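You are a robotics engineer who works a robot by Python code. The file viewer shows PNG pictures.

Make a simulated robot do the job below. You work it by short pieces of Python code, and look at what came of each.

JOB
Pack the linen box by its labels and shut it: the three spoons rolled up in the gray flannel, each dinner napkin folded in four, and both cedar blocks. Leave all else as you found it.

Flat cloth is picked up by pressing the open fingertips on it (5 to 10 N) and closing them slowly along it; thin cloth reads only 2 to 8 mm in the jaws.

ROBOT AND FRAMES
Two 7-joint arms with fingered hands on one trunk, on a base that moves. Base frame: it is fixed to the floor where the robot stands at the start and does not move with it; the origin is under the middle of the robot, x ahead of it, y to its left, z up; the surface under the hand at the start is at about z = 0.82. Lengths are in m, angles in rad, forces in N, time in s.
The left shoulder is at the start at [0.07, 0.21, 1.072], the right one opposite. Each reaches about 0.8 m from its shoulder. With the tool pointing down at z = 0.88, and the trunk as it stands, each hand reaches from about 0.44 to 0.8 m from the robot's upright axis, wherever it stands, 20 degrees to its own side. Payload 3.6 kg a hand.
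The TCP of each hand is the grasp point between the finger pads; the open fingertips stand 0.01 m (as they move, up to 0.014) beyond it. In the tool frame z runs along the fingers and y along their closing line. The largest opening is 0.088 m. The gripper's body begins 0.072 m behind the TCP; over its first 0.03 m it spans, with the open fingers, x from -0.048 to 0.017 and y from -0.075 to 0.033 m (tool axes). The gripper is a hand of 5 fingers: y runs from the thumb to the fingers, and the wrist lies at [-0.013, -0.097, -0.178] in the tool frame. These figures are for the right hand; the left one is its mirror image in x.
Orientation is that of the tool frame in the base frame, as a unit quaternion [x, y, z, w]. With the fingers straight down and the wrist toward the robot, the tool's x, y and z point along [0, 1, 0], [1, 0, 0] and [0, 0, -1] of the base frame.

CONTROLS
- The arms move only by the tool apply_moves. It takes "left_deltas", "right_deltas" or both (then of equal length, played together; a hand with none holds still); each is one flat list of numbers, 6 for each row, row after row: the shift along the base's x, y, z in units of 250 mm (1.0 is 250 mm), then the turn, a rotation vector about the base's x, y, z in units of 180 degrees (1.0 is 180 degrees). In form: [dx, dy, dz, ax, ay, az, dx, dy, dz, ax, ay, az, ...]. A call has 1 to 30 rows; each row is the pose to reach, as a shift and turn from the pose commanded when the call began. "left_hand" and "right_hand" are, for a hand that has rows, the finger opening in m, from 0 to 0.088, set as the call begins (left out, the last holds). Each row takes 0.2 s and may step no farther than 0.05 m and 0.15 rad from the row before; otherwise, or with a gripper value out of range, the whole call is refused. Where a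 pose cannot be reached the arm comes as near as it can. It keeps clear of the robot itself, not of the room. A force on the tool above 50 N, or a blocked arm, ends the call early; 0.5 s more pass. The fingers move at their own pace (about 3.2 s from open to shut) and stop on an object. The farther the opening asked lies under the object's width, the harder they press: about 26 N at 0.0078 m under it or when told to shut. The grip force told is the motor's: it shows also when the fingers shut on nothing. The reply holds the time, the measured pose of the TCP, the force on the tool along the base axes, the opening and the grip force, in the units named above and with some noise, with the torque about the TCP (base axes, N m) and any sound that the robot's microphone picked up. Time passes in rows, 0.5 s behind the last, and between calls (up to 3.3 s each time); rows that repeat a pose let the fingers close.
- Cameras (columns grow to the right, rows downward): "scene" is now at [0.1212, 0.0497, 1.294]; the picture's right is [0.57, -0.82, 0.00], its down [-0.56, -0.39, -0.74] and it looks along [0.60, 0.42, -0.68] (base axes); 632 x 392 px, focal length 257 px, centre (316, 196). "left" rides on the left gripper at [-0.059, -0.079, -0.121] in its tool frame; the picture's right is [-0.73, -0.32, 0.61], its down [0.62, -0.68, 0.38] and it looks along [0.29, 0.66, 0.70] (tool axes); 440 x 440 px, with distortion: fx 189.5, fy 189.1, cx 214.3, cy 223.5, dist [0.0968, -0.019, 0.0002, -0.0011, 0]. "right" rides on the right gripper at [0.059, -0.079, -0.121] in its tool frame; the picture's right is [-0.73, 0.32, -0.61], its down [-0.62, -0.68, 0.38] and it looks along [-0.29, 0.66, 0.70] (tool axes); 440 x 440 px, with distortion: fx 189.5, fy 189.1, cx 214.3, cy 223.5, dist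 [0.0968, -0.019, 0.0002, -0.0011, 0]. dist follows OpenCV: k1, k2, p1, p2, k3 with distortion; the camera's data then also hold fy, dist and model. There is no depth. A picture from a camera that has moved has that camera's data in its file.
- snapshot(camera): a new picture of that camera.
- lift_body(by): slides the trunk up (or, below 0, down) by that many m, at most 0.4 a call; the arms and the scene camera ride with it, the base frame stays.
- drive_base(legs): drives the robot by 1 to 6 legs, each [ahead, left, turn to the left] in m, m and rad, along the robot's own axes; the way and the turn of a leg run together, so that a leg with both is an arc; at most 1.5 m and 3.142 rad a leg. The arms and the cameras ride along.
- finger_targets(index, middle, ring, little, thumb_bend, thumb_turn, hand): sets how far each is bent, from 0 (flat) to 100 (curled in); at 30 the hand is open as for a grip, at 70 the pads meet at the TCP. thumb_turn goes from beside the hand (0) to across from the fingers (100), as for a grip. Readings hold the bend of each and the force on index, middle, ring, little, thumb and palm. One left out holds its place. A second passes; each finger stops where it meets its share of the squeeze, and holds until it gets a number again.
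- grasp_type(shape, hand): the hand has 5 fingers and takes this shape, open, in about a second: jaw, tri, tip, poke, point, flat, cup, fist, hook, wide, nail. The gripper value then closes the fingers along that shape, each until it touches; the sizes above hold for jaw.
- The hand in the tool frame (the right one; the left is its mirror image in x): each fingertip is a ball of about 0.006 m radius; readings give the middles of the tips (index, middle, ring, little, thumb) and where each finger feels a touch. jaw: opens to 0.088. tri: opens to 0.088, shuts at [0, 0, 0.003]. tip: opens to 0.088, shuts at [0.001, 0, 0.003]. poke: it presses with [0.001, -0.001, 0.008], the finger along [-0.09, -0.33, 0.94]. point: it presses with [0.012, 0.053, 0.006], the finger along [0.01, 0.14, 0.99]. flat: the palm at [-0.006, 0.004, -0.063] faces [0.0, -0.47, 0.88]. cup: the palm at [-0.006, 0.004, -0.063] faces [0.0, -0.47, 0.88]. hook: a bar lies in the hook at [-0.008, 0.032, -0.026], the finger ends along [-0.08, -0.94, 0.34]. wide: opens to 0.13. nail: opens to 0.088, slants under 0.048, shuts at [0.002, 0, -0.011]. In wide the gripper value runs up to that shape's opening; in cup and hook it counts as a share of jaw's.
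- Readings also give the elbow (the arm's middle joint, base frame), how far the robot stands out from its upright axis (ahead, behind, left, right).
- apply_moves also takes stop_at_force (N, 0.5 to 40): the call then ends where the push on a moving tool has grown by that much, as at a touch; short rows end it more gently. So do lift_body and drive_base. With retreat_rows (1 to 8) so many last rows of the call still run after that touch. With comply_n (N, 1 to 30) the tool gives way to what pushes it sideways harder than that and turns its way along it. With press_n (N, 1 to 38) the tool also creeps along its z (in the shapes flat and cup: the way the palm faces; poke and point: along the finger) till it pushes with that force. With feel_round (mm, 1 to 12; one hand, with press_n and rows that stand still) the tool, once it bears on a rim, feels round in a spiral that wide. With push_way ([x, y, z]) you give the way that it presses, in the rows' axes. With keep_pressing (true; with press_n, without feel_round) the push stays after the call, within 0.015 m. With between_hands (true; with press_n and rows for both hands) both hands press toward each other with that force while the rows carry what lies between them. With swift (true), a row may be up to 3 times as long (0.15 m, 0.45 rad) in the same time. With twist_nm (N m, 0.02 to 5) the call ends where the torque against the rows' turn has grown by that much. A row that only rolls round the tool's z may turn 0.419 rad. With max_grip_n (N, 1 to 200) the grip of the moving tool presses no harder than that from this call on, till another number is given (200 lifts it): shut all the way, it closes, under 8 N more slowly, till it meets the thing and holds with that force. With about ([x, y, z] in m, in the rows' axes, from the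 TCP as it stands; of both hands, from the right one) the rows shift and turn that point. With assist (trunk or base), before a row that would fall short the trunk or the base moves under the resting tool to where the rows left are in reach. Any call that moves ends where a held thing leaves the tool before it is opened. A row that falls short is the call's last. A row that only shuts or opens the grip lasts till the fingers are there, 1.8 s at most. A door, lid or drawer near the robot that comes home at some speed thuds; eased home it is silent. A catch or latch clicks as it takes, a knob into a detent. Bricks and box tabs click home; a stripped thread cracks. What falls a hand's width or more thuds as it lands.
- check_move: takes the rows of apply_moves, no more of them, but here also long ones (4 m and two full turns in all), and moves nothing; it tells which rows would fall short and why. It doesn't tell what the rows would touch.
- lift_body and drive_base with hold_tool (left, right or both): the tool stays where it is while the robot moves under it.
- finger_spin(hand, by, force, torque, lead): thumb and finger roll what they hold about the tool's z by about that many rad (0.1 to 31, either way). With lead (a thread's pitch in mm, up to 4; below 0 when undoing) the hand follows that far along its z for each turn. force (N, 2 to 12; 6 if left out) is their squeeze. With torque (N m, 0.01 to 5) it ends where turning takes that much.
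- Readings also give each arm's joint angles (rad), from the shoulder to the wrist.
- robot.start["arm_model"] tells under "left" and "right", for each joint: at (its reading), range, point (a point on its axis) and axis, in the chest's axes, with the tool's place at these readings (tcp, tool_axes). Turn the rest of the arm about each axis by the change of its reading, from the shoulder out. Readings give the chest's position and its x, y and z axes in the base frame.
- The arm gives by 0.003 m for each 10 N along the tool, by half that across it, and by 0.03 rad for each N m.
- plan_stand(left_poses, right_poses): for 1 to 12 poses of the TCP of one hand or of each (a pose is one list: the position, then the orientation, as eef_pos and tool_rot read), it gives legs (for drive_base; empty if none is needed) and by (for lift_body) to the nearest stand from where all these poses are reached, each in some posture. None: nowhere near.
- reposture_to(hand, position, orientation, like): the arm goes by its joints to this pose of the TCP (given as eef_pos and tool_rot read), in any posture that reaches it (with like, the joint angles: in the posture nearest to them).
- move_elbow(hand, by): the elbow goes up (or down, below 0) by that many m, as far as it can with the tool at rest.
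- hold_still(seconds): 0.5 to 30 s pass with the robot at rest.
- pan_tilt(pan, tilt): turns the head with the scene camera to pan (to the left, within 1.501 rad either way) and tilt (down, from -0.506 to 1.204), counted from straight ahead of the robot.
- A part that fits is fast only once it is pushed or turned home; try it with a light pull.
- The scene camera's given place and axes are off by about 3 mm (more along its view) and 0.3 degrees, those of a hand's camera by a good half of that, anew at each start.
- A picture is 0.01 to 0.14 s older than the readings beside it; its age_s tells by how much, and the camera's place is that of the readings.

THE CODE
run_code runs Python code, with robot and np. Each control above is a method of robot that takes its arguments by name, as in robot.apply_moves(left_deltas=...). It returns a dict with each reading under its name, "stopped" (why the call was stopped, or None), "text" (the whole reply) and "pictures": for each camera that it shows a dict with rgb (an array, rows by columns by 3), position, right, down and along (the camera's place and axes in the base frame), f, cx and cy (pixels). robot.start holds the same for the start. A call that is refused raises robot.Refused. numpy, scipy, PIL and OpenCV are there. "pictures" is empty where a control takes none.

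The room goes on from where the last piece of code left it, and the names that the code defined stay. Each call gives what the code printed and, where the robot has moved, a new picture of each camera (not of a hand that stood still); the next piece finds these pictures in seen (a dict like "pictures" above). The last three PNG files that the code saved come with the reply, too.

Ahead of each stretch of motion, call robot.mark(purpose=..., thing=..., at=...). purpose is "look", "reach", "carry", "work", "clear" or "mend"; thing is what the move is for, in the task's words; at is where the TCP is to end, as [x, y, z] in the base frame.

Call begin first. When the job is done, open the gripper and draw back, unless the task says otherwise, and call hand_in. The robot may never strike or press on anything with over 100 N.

Request:
begin()

```text
The code runs in /workdir/runs/start0.
clock: 0.0
left_eef_pos: [0.3776, 0.4253, 0.9621]
left_tool_rot: [0.707, 0.707, -0.001, 0.001]
left_ft_force: [0.0, 0.0, 0.0]
left_wrist_torque: [0.0, 0.0, 0.0]
left_grip_width: 0.0877
left_finger_force: 0.1
left_shape: jaw
left_bend: [30.0, 30.0, 30.0, 30.0, 30.0, 97.0]
left_finger forces: [0.0, 0.0, 0.1, 0.0, 0.1, 0.0]
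left_fingertips: [[-0.005, 0.0495, 0.0018], [0.0092, 0.0493, 0.0031], [0.0231, 0.0495, 0.0004], [0.0358, 0.0476, -0.0149], [0.0, -0.0498, 0.001]]
left_joint angles: [-0.995, 1.255, 1.354, 2.238, 1.41, -1.333, 0.367]
left_elbow: [0.016, 0.511, 1.03]
right_eef_pos: [0.5618, 0.0571, 0.9871]
right_tool_rot: [0.706, 0.708, -0.001, -0.001]
right_ft_force: [0.0, 0.0, 0.0]
right_wrist_torque: [0.0, 0.0, 0.0]
right_grip_width: 0.0877
right_finger_force: 0.0
right_shape: jaw
right_bend: [30.0, 30.0, 30.0, 30.0, 30.0, 97.0]
right_finger forces: [0.0, 0.0, 0.0, 0.0, 0.0, 0.0]
right_fingertips: [[0.0048, 0.0494, 0.0017], [-0.0088, 0.0496, 0.0034], [-0.0231, 0.0499, -0.0001], [-0.0358, 0.0479, -0.016], [-0.0002, -0.05, 0.0006]]
right_joint angles: [2.07, 0.124, -1.922, 1.51, -1.703, 1.196, -1.703]
right_elbow: [0.345, -0.221, 1.21]
trunk travel left (down, up): [-0.608, 0.332]
robot x, y, heading: [0.0016, 0.0006, -0.001]
stands out: [0.63, 0.27, 0.58, 0.29]
chest position: [0.0023, 0.0019, 1.0769]
chest axes: [[1.0, -0.0001, -0.0021], [0.0001, 1.0, -0.0017], [0.0021, 0.0017, 1.0]]
head pan, tilt: [0.606, 0.742]
at 0 s; pictures: scene, right, left
```

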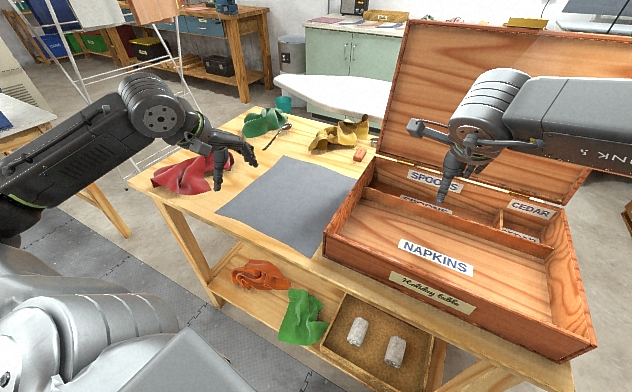

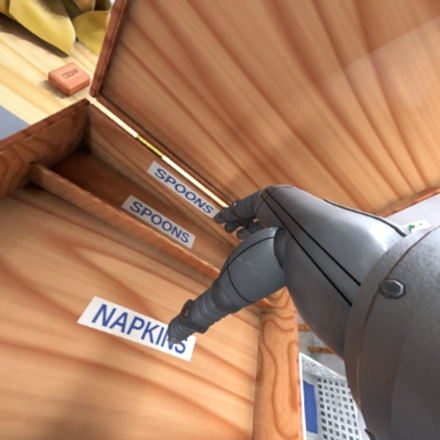

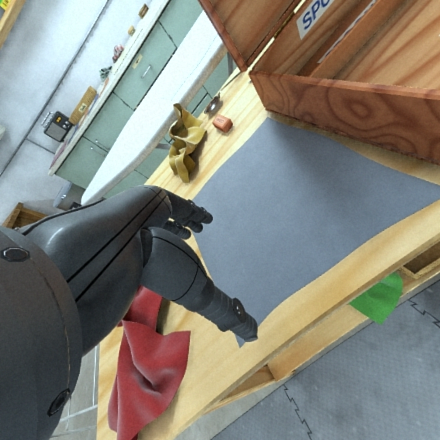

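```python
import numpy as np, cv2, os, json
from PIL import Image
print(robot.start.keys())
for k,v in robot.start['pictures'].items():
    print(k,{a:(b if a!='rgb' else b.shape) for a,b in v.items()})
print(robot.start['arm_model'])
def save(p,name,scale=3,crop=None):
    im=p['rgb'] if isinstance(p,dict) else p
    if crop is not None:
        x0,y0,x1,y1=crop; im=im[y0:y1,x0:x1]
    im=cv2.resize(np.ascontiguousarray(im),None,fx=scale,fy=scale,interpolation=cv2.INTER_CUBIC)
    Image.fromarray(im).save(name)
S0=robot.start['pictures']
save(S0['scene'],'a.png',3)
save(S0['scene'],'b.png',6,(130,90,400,260))
save(S0['left'],'c.png',3)
print([m for m in dir(robot) if not m.startswith('_')])
```

```text
dict_keys(['stopped', 'text', 'clock', 'left_eef_pos', 'left_tool_rot', 'left_ft_force', 'left_wrist_torque', 'left_grip_width', 'left_finger_force', 'left_shape', 'left_bend', 'left_finger forces', 'left_fingertips', 'left_joint angles', 'left_elbow', 'right_eef_pos', 'right_tool_rot', 'right_ft_force', 'right_wrist_torque', 'right_grip_width', 'right_finger_force', 'right_shape', 'right_bend', 'right_finger forces', 'right_fingertips', 'right_joint angles', 'right_elbow', 'trunk travel left (down, up)', 'robot x, y, heading', 'stands out', 'chest position', 'chest axes', 'head pan, tilt', 'pictures', 'arm_model'])
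scene {'position': array([0.1212, 0.0497, 1.294 ]), 'right': array([ 5.696e-01, -8.219e-01,  2.000e-04]), 'down': array([-0.5564, -0.3858, -0.7359]), 'along': array([ 0.605 ,  0.419 , -0.6771]), 'f': 257.2, 'cx': 316.0, 'cy': 196.0, 'age_s': 0.033, 'rgb': (392, 632, 3)}
right {'position': array([0.4831, 0.1165, 1.1092]), 'right': array([ 0.3227, -0.7262,  0.6071]), 'down': array([-0.6812, -0.6235, -0.3836]), 'along': array([ 0.6571, -0.2898, -0.6958]), 'f': 189.5, 'cx': 214.3, 'cy': 223.5, 'fy': 189.1, 'dist': array([ 0.0968, -0.019 ,  0.0002, -0.0011,  0.    ]), 'model': 'radial', 'age_s': 0.044, 'rgb': (440, 440, 3)}
left {'position': array([0.2984, 0.3665, 1.083 ]), 'right': array([-0.3229, -0.7262, -0.607 ]), 'down': array([-0.6798,  0.6241, -0.3851]), 'along': array([ 0.6585,  0.2883, -0.6952]), 'f': 189.5, 'cx': 214.3, 'cy': 223.5, 'fy': 189.1, 'dist': array([ 0.0968, -0.019 ,  0.0002, -0.0011,  0.    ]), 'model': 'radial', 'age_s': 0.015, 'rgb': (440, 440, 3)}
{'left': {'at': [-0.99554, 1.25524, 1.35438, 2.23699, 1.40953, -1.33343, 0.36687], 'range': [[-1.15192, 2.96706], [-0.40143, 2.56563], [-2.56563, 2.56563], [0.03491, 2.51327], [-2.86234, 2.86234], [-1.41372, 1.41372], [-3.00197, 3.00197]], 'point': [[0.0677, 0.1405, -0.0045], [0.0677, 0.2084, -0.0043], [0.0438, 0.2959, -0.0198], [0.014, 0.509, -0.0463], [0.1047, 0.5036, -0.0106], [0.2759, 0.4343, 0.0609], [0.3092, 0.4343, 0.0172]], 'axis': [[0.0, -1.0, -0.0017], [0.5458, 0.0015, -0.8379], [0.26, -0.9509, 0.1677], [0.3621, -0.065, -0.9299], [-0.8644, 0.3498, -0.3611], [-0.2861, -0.9329, -0.2189], [-0.6051, -0.0013, 0.7962]], 'slides': [False, False, False, False, False, False, False], 'tcp': [0.3735, 0.422, -0.1165], 'tool_axes': [[0.0005, 1.0, 0.002], [1.0, -0.0005, 0.0041], [0.0041, 0.002, -1.0]]}, 'right':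 {'at': [2.06961, 0.12374, -1.92213, 1.51041, -1.70414, 1.19485, -1.70344], 'range': [[-1.15192, 2.96706], [-0.40143, 2.56563], [-2.56563, 2.56563], [0.03491, 2.51327], [-2.86234, 2.86234], [-1.41372, 1.41372], [-3.00197, 3.00197]], 'point': [[0.0677, -0.1442, -0.005], [0.0677, -0.2122, -0.0051], [0.1478, -0.2236, 0.0388], [0.3425, -0.2231, 0.1339], [0.3971, -0.1423, 0.1281], [0.4602, 0.0404, 0.0855], [0.4934, 0.0406, 0.0416]], 'axis': [[0.0, -1.0, -0.0017], [0.4803, 0.0015, -0.8771], [0.8704, -0.1242, 0.4764], [-0.4137, 0.3401, 0.8445], [0.3189, 0.923, -0.2155], [-0.7901, 0.1334, -0.5983], [0.604, 0.0031, -0.797]], 'slides': [False, False, False, False, False, False, False], 'tcp': [0.5576, 0.0537, -0.0921], 'tool_axes': [[-0.001, 1.0, 0.0031], [1.0, 0.001, 0.0027], [0.0027, 0.0031, -1.0]]}}
['Refused', 'start']
at 0 s; pictures: a.png, b.png, c.png
```

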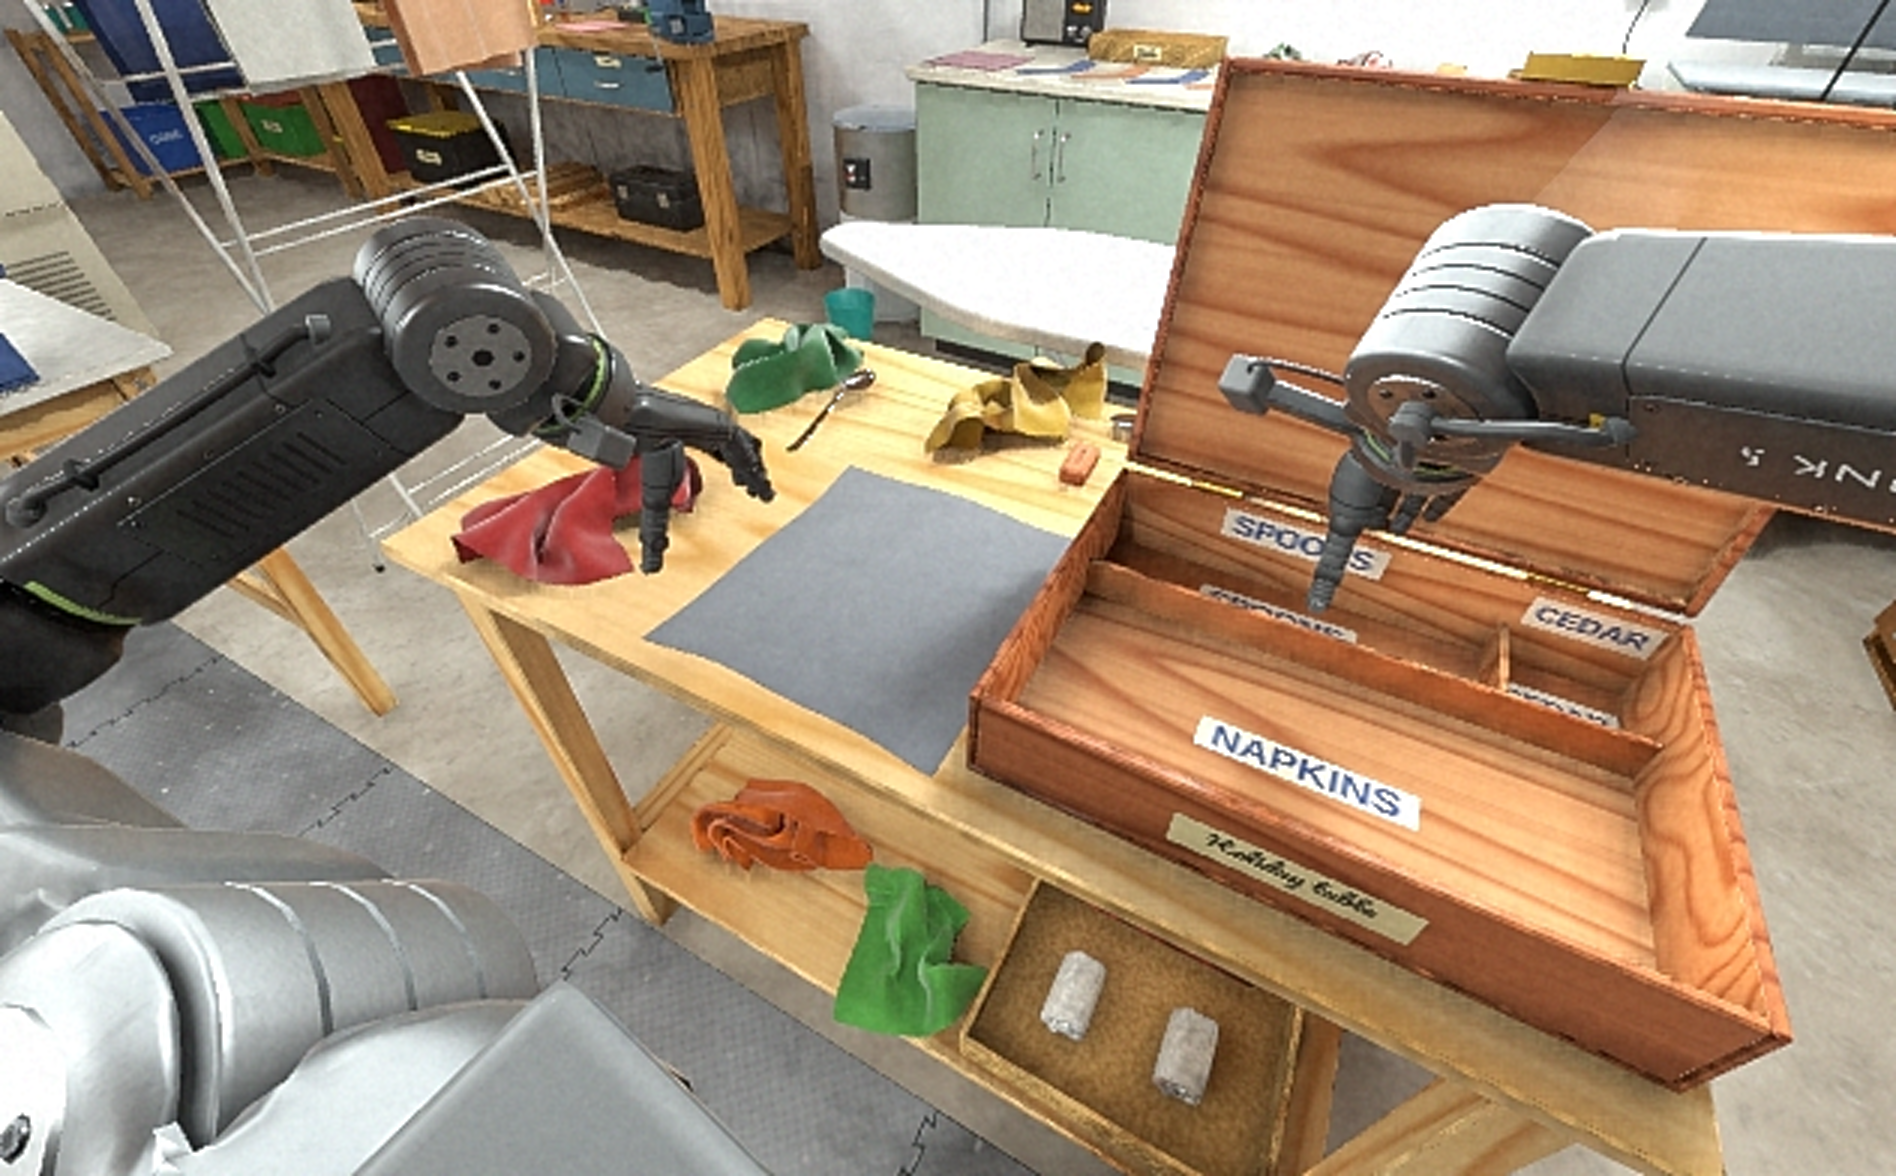

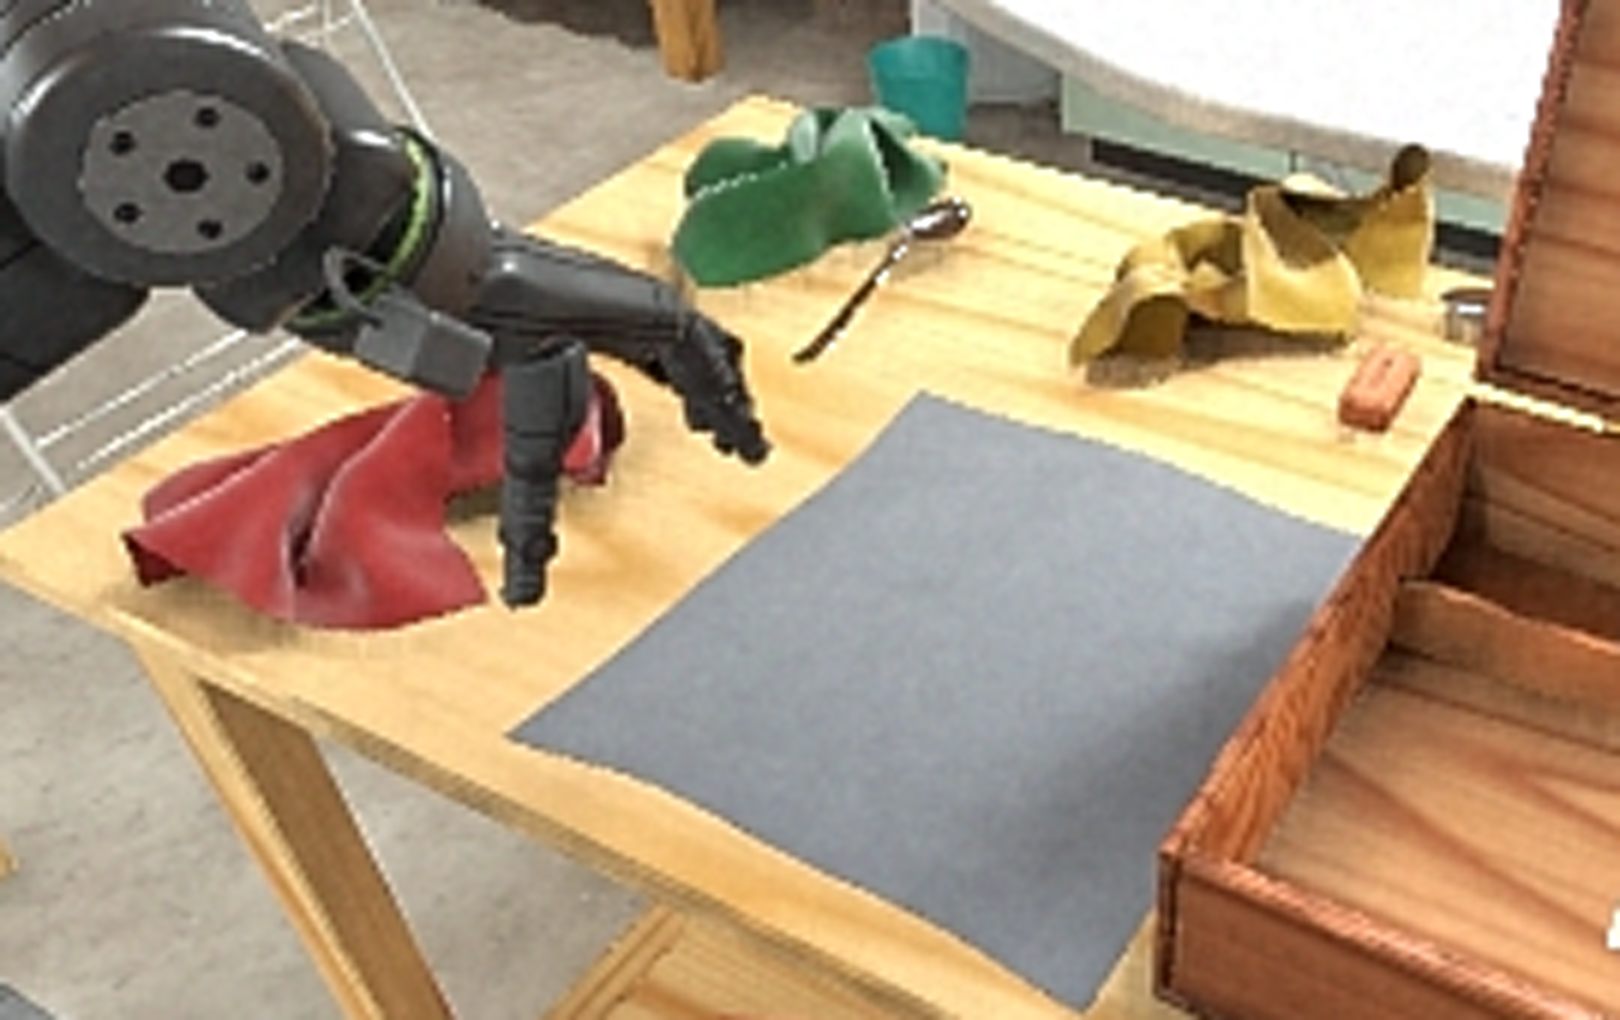

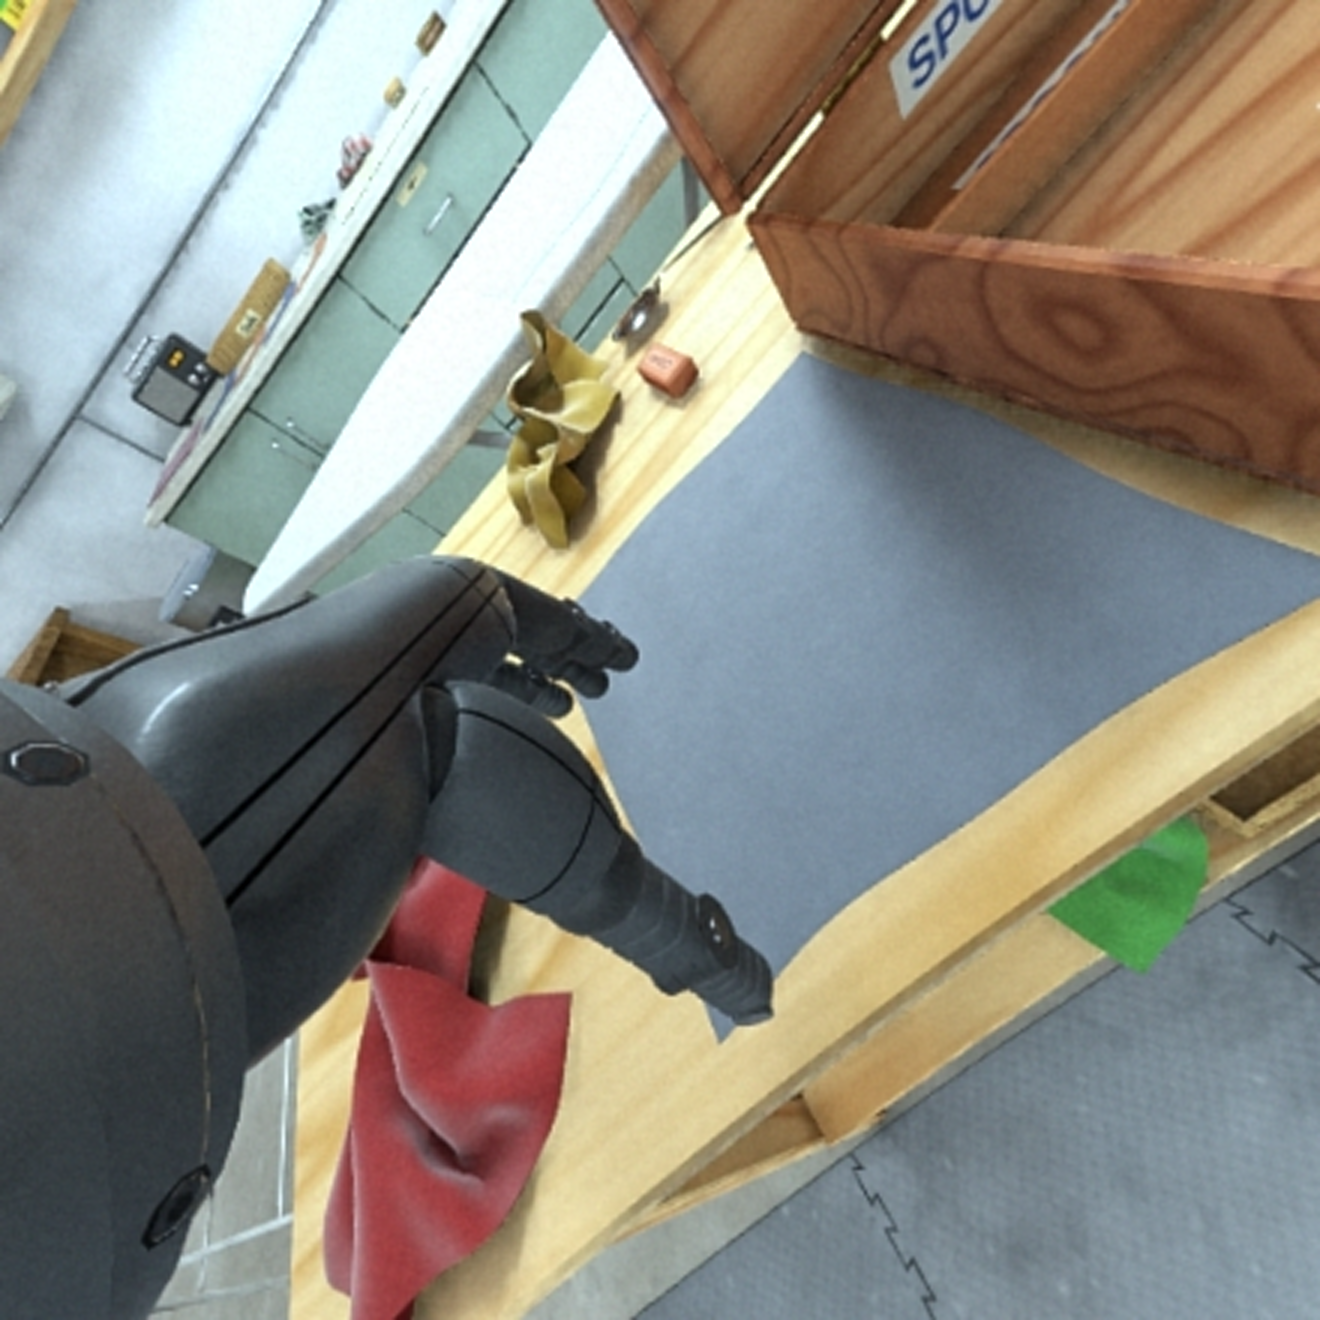

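```python
from scipy.spatial.transform import Rotation as Rot
def ray(p,u,v):
    if 'dist' in p and p['dist'] is not None:
        K=np.array([[p['f'],0,p['cx']],[0,p.get('fy',p['f']),p['cy']],[0,0,1.]])
        xy=cv2.undistortPointsIter(np.array([[[u,v]]],float),K,np.array(p['dist'],float),None,None,(cv2.TERM_CRITERIA_COUNT|cv2.TERM_CRITERIA_EPS,100,1e-9))[0,0]
    else:
        xy=((u-p['cx'])/p['f'],(v-p['cy'])/p['f'])
    d=np.array(p['right'])*xy[0]+np.array(p['down'])*xy[1]+np.array(p['along'])
    return np.array(p['position'],float),d/np.linalg.norm(d)
def onz(p,u,v,z=0.82):
    o,d=ray(p,u,v); return o+d*(z-o[2])/d[2]
def proj(p,X):
    X=np.atleast_2d(np.array(X,float))-np.array(p['position'])
    c=np.stack([X@p['right'],X@p['down'],X@p['along']],1)
    x=c[:,0]/c[:,2];y=c[:,1]/c[:,2]
    if 'dist' in p and p['dist'] is not None:
        k1,k2,p1,p2,k3=p['dist']; r2=x*x+y*y; s=1+k1*r2+k2*r2**2+k3*r2**3
        x,y=x*s+2*p1*x*y+p2*(r2+2*x*x), y*s+p1*(r2+2*y*y)+2*p2*x*y
    return np.stack([x*p['f']+p['cx'],y*p.get('fy',p['f'])+p['cy']],1)
def tri(obs):
    A=np.zeros((3,3));b=np.zeros(3);R=[]
    for p,u,v in obs:
        o,d=ray(p,u,v);M=np.eye(3)-np.outer(d,d);A+=M;b+=M@o;R.append((o,M))
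    X=np.linalg.solve(A,b)
    return X,[float(np.linalg.norm(M@(X-o))) for o,M in R]
def ortho(p,x0,x1,y0,y1,z=0.82,res=0.001,grid=0.05,name=None):
    # picture: up = +x, left = +y
    xs=np.arange(x1,x0,-res);ys=np.arange(y1,y0,-res)
    Y,X=np.meshgrid(ys,xs)
    P=np.stack([X.ravel(),Y.ravel(),np.full(X.size,z)],1)
    uv=proj(p,P); dep=(P-p['position'])@p['along']
    c=(P-p['position']); ang=np.hypot(c@p['right'],c@p['down'])/np.maximum(dep,1e-6)
    uv[(dep<=0)|(ang>1.9)]=-10
    im=cv2.remap(np.ascontiguousarray(p['rgb']),uv[:,0].reshape(X.shape).astype('f4'),uv[:,1].reshape(X.shape).astype('f4'),cv2.INTER_CUBIC)
    if grid:
        ov=im.copy()
        for gx in np.arange(np.ceil(x0/grid)*grid,x1,grid):
            r=int(round((x1-gx)/res));cv2.line(ov,(0,r),(im.shape[1],r),(0,255,255),1)
        for gy in np.arange(np.ceil(y0/grid)*grid,y1,grid):
            c=int(round((y1-gy)/res));cv2.line(ov,(c,0),(c,im.shape[0]),(0,255,255),1)
        im=cv2.addWeighted(ov,0.35,im,0.65,0)
        for gx in np.arange(np.ceil(x0/grid)*grid,x1,grid):
            r=int(round((x1-gx)/res));cv2.putText(im,'%.2f'%gx,(2,r-2),0,0.45,(0,0,255),1,cv2.LINE_AA)
        for gy in np.arange(np.ceil(y0/grid)*grid,y1,grid):
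            c=int(round((y1-gy)/res));cv2.putText(im,'%.2f'%gy,(c+2,12),0,0.45,(0,0,255),1,cv2.LINE_AA)
    if name: Image.fromarray(im).save(name)
    return im
np.set_printoptions(precision=4,suppress=True,linewidth=160)
sc=S0['scene'];L=S0['left'];Rr=S0['right']
print('flannel near-left',tri([(sc,130+508/6-.5,90+738/6-.5),(L,720/3-.5,1043/3-.5)]))
print('cedar',tri([(sc,130+1382/6-.5,90+372/6-.5),(L,660/3-.5,358/3-.5),(Rr,70,74)]))
print('box back-left top',tri([(sc,1125/3-.5,470/3-.5),(L,750/3-.5,215/3-.5),(Rr,87,99)]))
ortho(sc,0.25,1.05,-0.35,1.1,res=0.001,name='a.png');
ortho(L,0.25,1.05,-0.35,1.1,res=0.001,name='b.png');
save(Rr,'c.png',3)
```

```text
flannel near-left (array([0.3462, 0.5186, 0.8213]), [0.0008976895631075127, 0.00089768956310758])
cedar (array([0.7794, 0.3337, 0.842 ]), [0.0012405642659900702, 0.002345878198892958, 0.001845923012694006])
box back-left top (array([0.6976, 0.2533, 0.9012]), [0.0023571977205649945, 0.0010191160675791704, 0.0014397120429655856])
at 0 s; pictures: a.png, b.png, c.png
```

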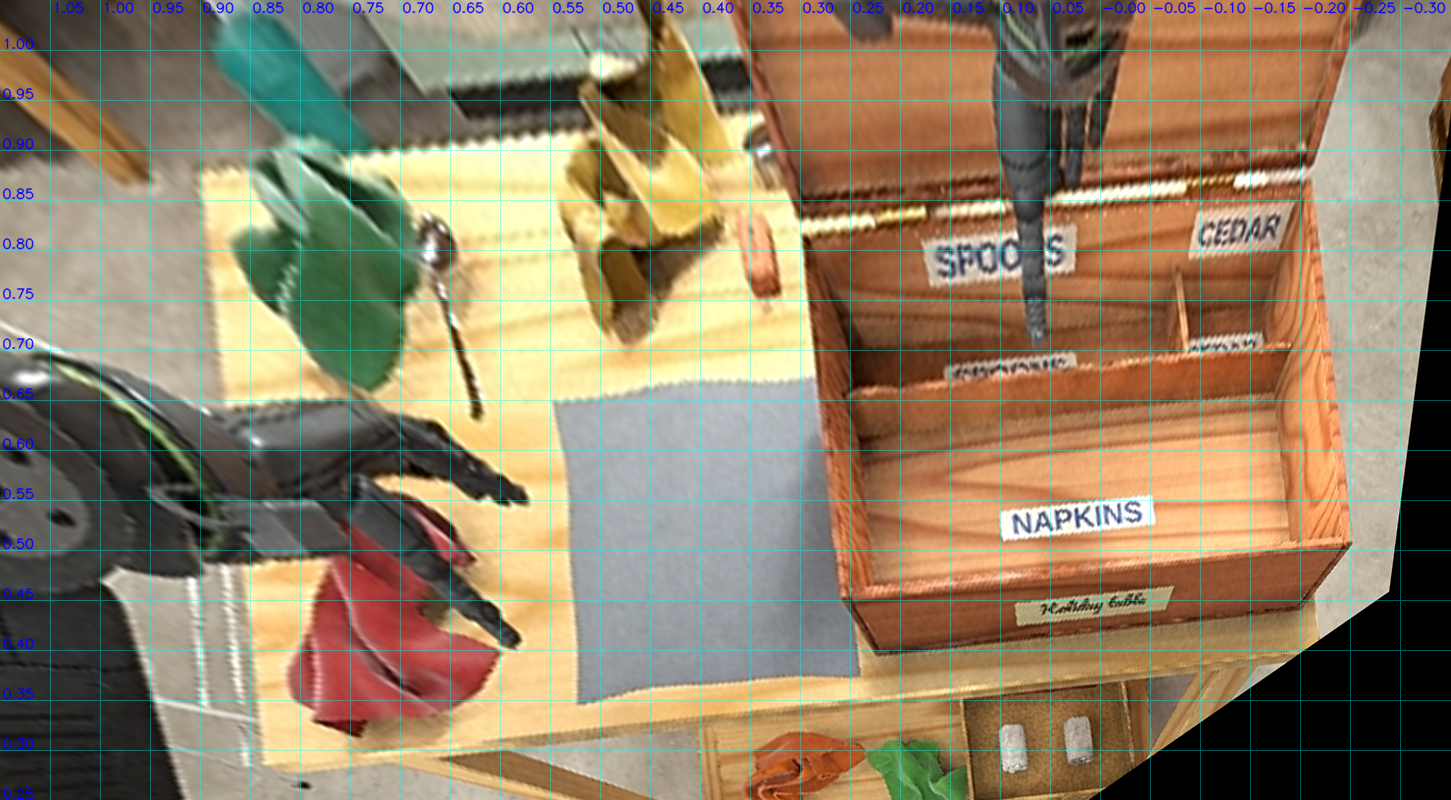

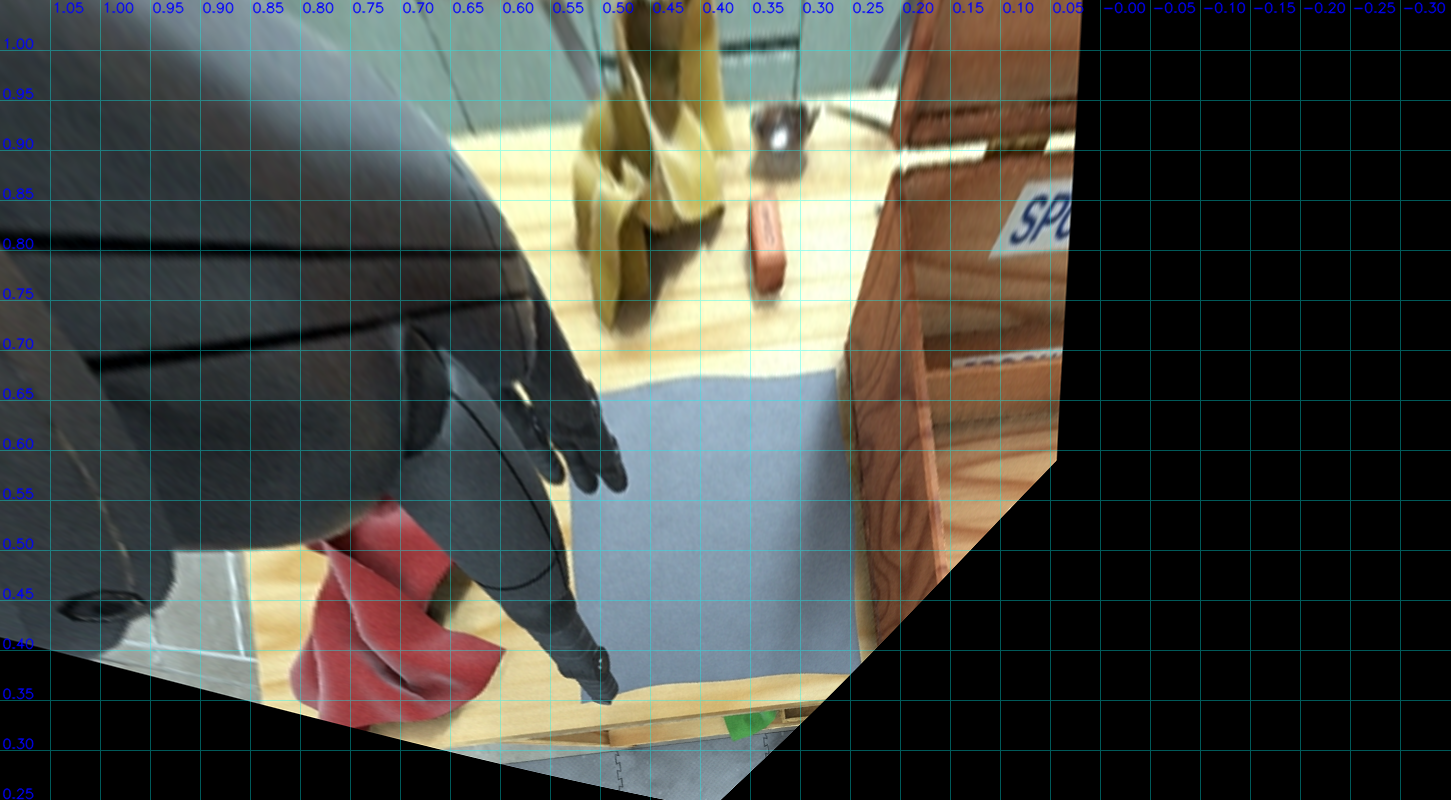

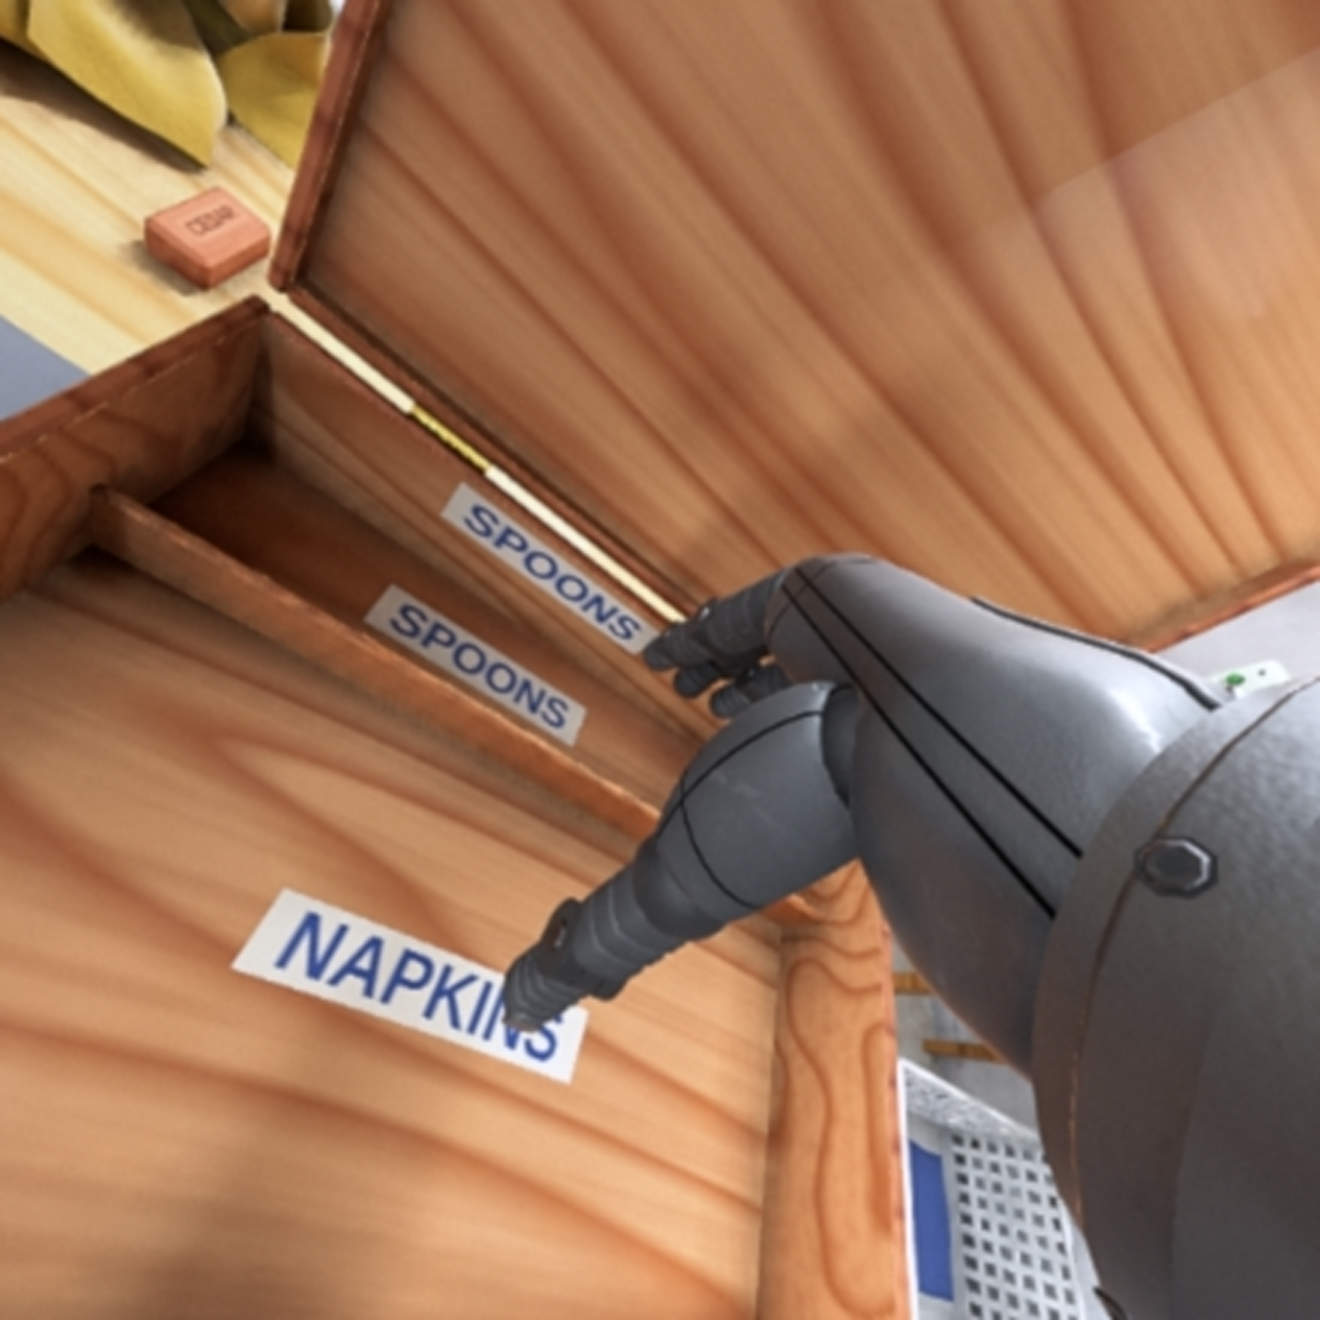

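```python
def show(r,keys=None):
    ks=['stopped','clock','left_eef_pos','left_tool_rot','left_ft_force','left_grip_width','left_finger_force','left_finger forces','left_joint angles','left_elbow','right_eef_pos','right_tool_rot','right_ft_force','right_grip_width','right_finger_force','right_finger forces','right_joint angles','right_elbow','robot x, y, heading','chest position']
    for k in (keys or ks):
        if k in r: print(k,r[k])
def snap(cam,n=4):
    ps=[robot.snapshot(camera=cam)['pictures'][cam] for i in range(n)]
    p=dict(ps[-1]); p['rgb']=np.clip(np.mean([q['rgb'].astype(float) for q in ps],0)+.5,0,255).astype('u1')
    return p
robot.mark(purpose='look',thing='spoons, dinner napkins and cedar blocks',at=[0.3776,0.4253,1.2121])
r=robot.lift_body(by=0.25)
print(r['text'])
P1={c:snap(c) for c in ['scene','left','right']}
save(P1['scene'],'a.png',3); save(P1['left'],'b.png',3); save(P1['right'],'c.png',3)
```

```text
clock: 3.5
left_eef_pos: [0.3779, 0.4255, 1.2113]
left_tool_rot: [0.707, 0.707, -0.002, 0.001]
left_ft_force: [0.2, 0.1, -0.9]
left_wrist_torque: [-0.03, -0.05, -0.02]
left_grip_width: 0.0877
left_finger_force: 0.0
left_shape: jaw
left_bend: [30.0, 30.0, 30.0, 30.0, 30.0, 97.0]
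left_finger forces: [0.1, 0.1, 0.0, 0.0, 0.1, 0.0]
left_fingertips: [[-0.005, 0.0495, 0.0018], [0.0092, 0.0493, 0.0031], [0.0231, 0.0495, 0.0004], [0.0358, 0.0476, -0.0149], [0.0, -0.0498, 0.001]]
left_joint angles: [-0.986, 1.251, 1.339, 2.239, 1.405, -1.33, 0.367]
left_elbow: [0.016, 0.51, 1.28]
right_eef_pos: [0.5619, 0.0573, 1.2359]
right_tool_rot: [0.706, 0.708, -0.002, -0.001]
right_ft_force: [0.4, -0.4, -0.3]
right_wrist_torque: [0.04, 0.03, 0.01]
right_grip_width: 0.0877
right_finger_force: 0.1
right_shape: jaw
right_bend: [30.0, 30.0, 30.0, 30.0, 30.0, 97.0]
right_finger forces: [0.0, 0.0, 0.1, 0.1, 0.0, 0.0]
right_fingertips: [[0.0048, 0.0494, 0.0017], [-0.0088, 0.0496, 0.0034], [-0.0231, 0.0499, -0.0001], [-0.0358, 0.0479, -0.016], [-0.0002, -0.05, 0.0006]]
right_joint angles: [2.066, 0.124, -1.927, 1.513, -1.707, 1.19, -1.698]
right_elbow: [0.346, -0.2209, 1.4611]
trunk travel left (down, up): [-0.858, 0.082]
robot x, y, heading: [0.0016, 0.0006, -0.001]
stands out: [0.63, 0.27, 0.58, 0.28]
chest position: [0.0028, 0.0023, 1.3288]
chest axes: [[1.0, -0.0001, -0.0021], [0.0001, 1.0, -0.0018], [0.0021, 0.0018, 1.0]]
head pan, tilt: [0.606, 0.742]
at 4 s; pictures: scene, right, left, a.png, b.png, c.png
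```

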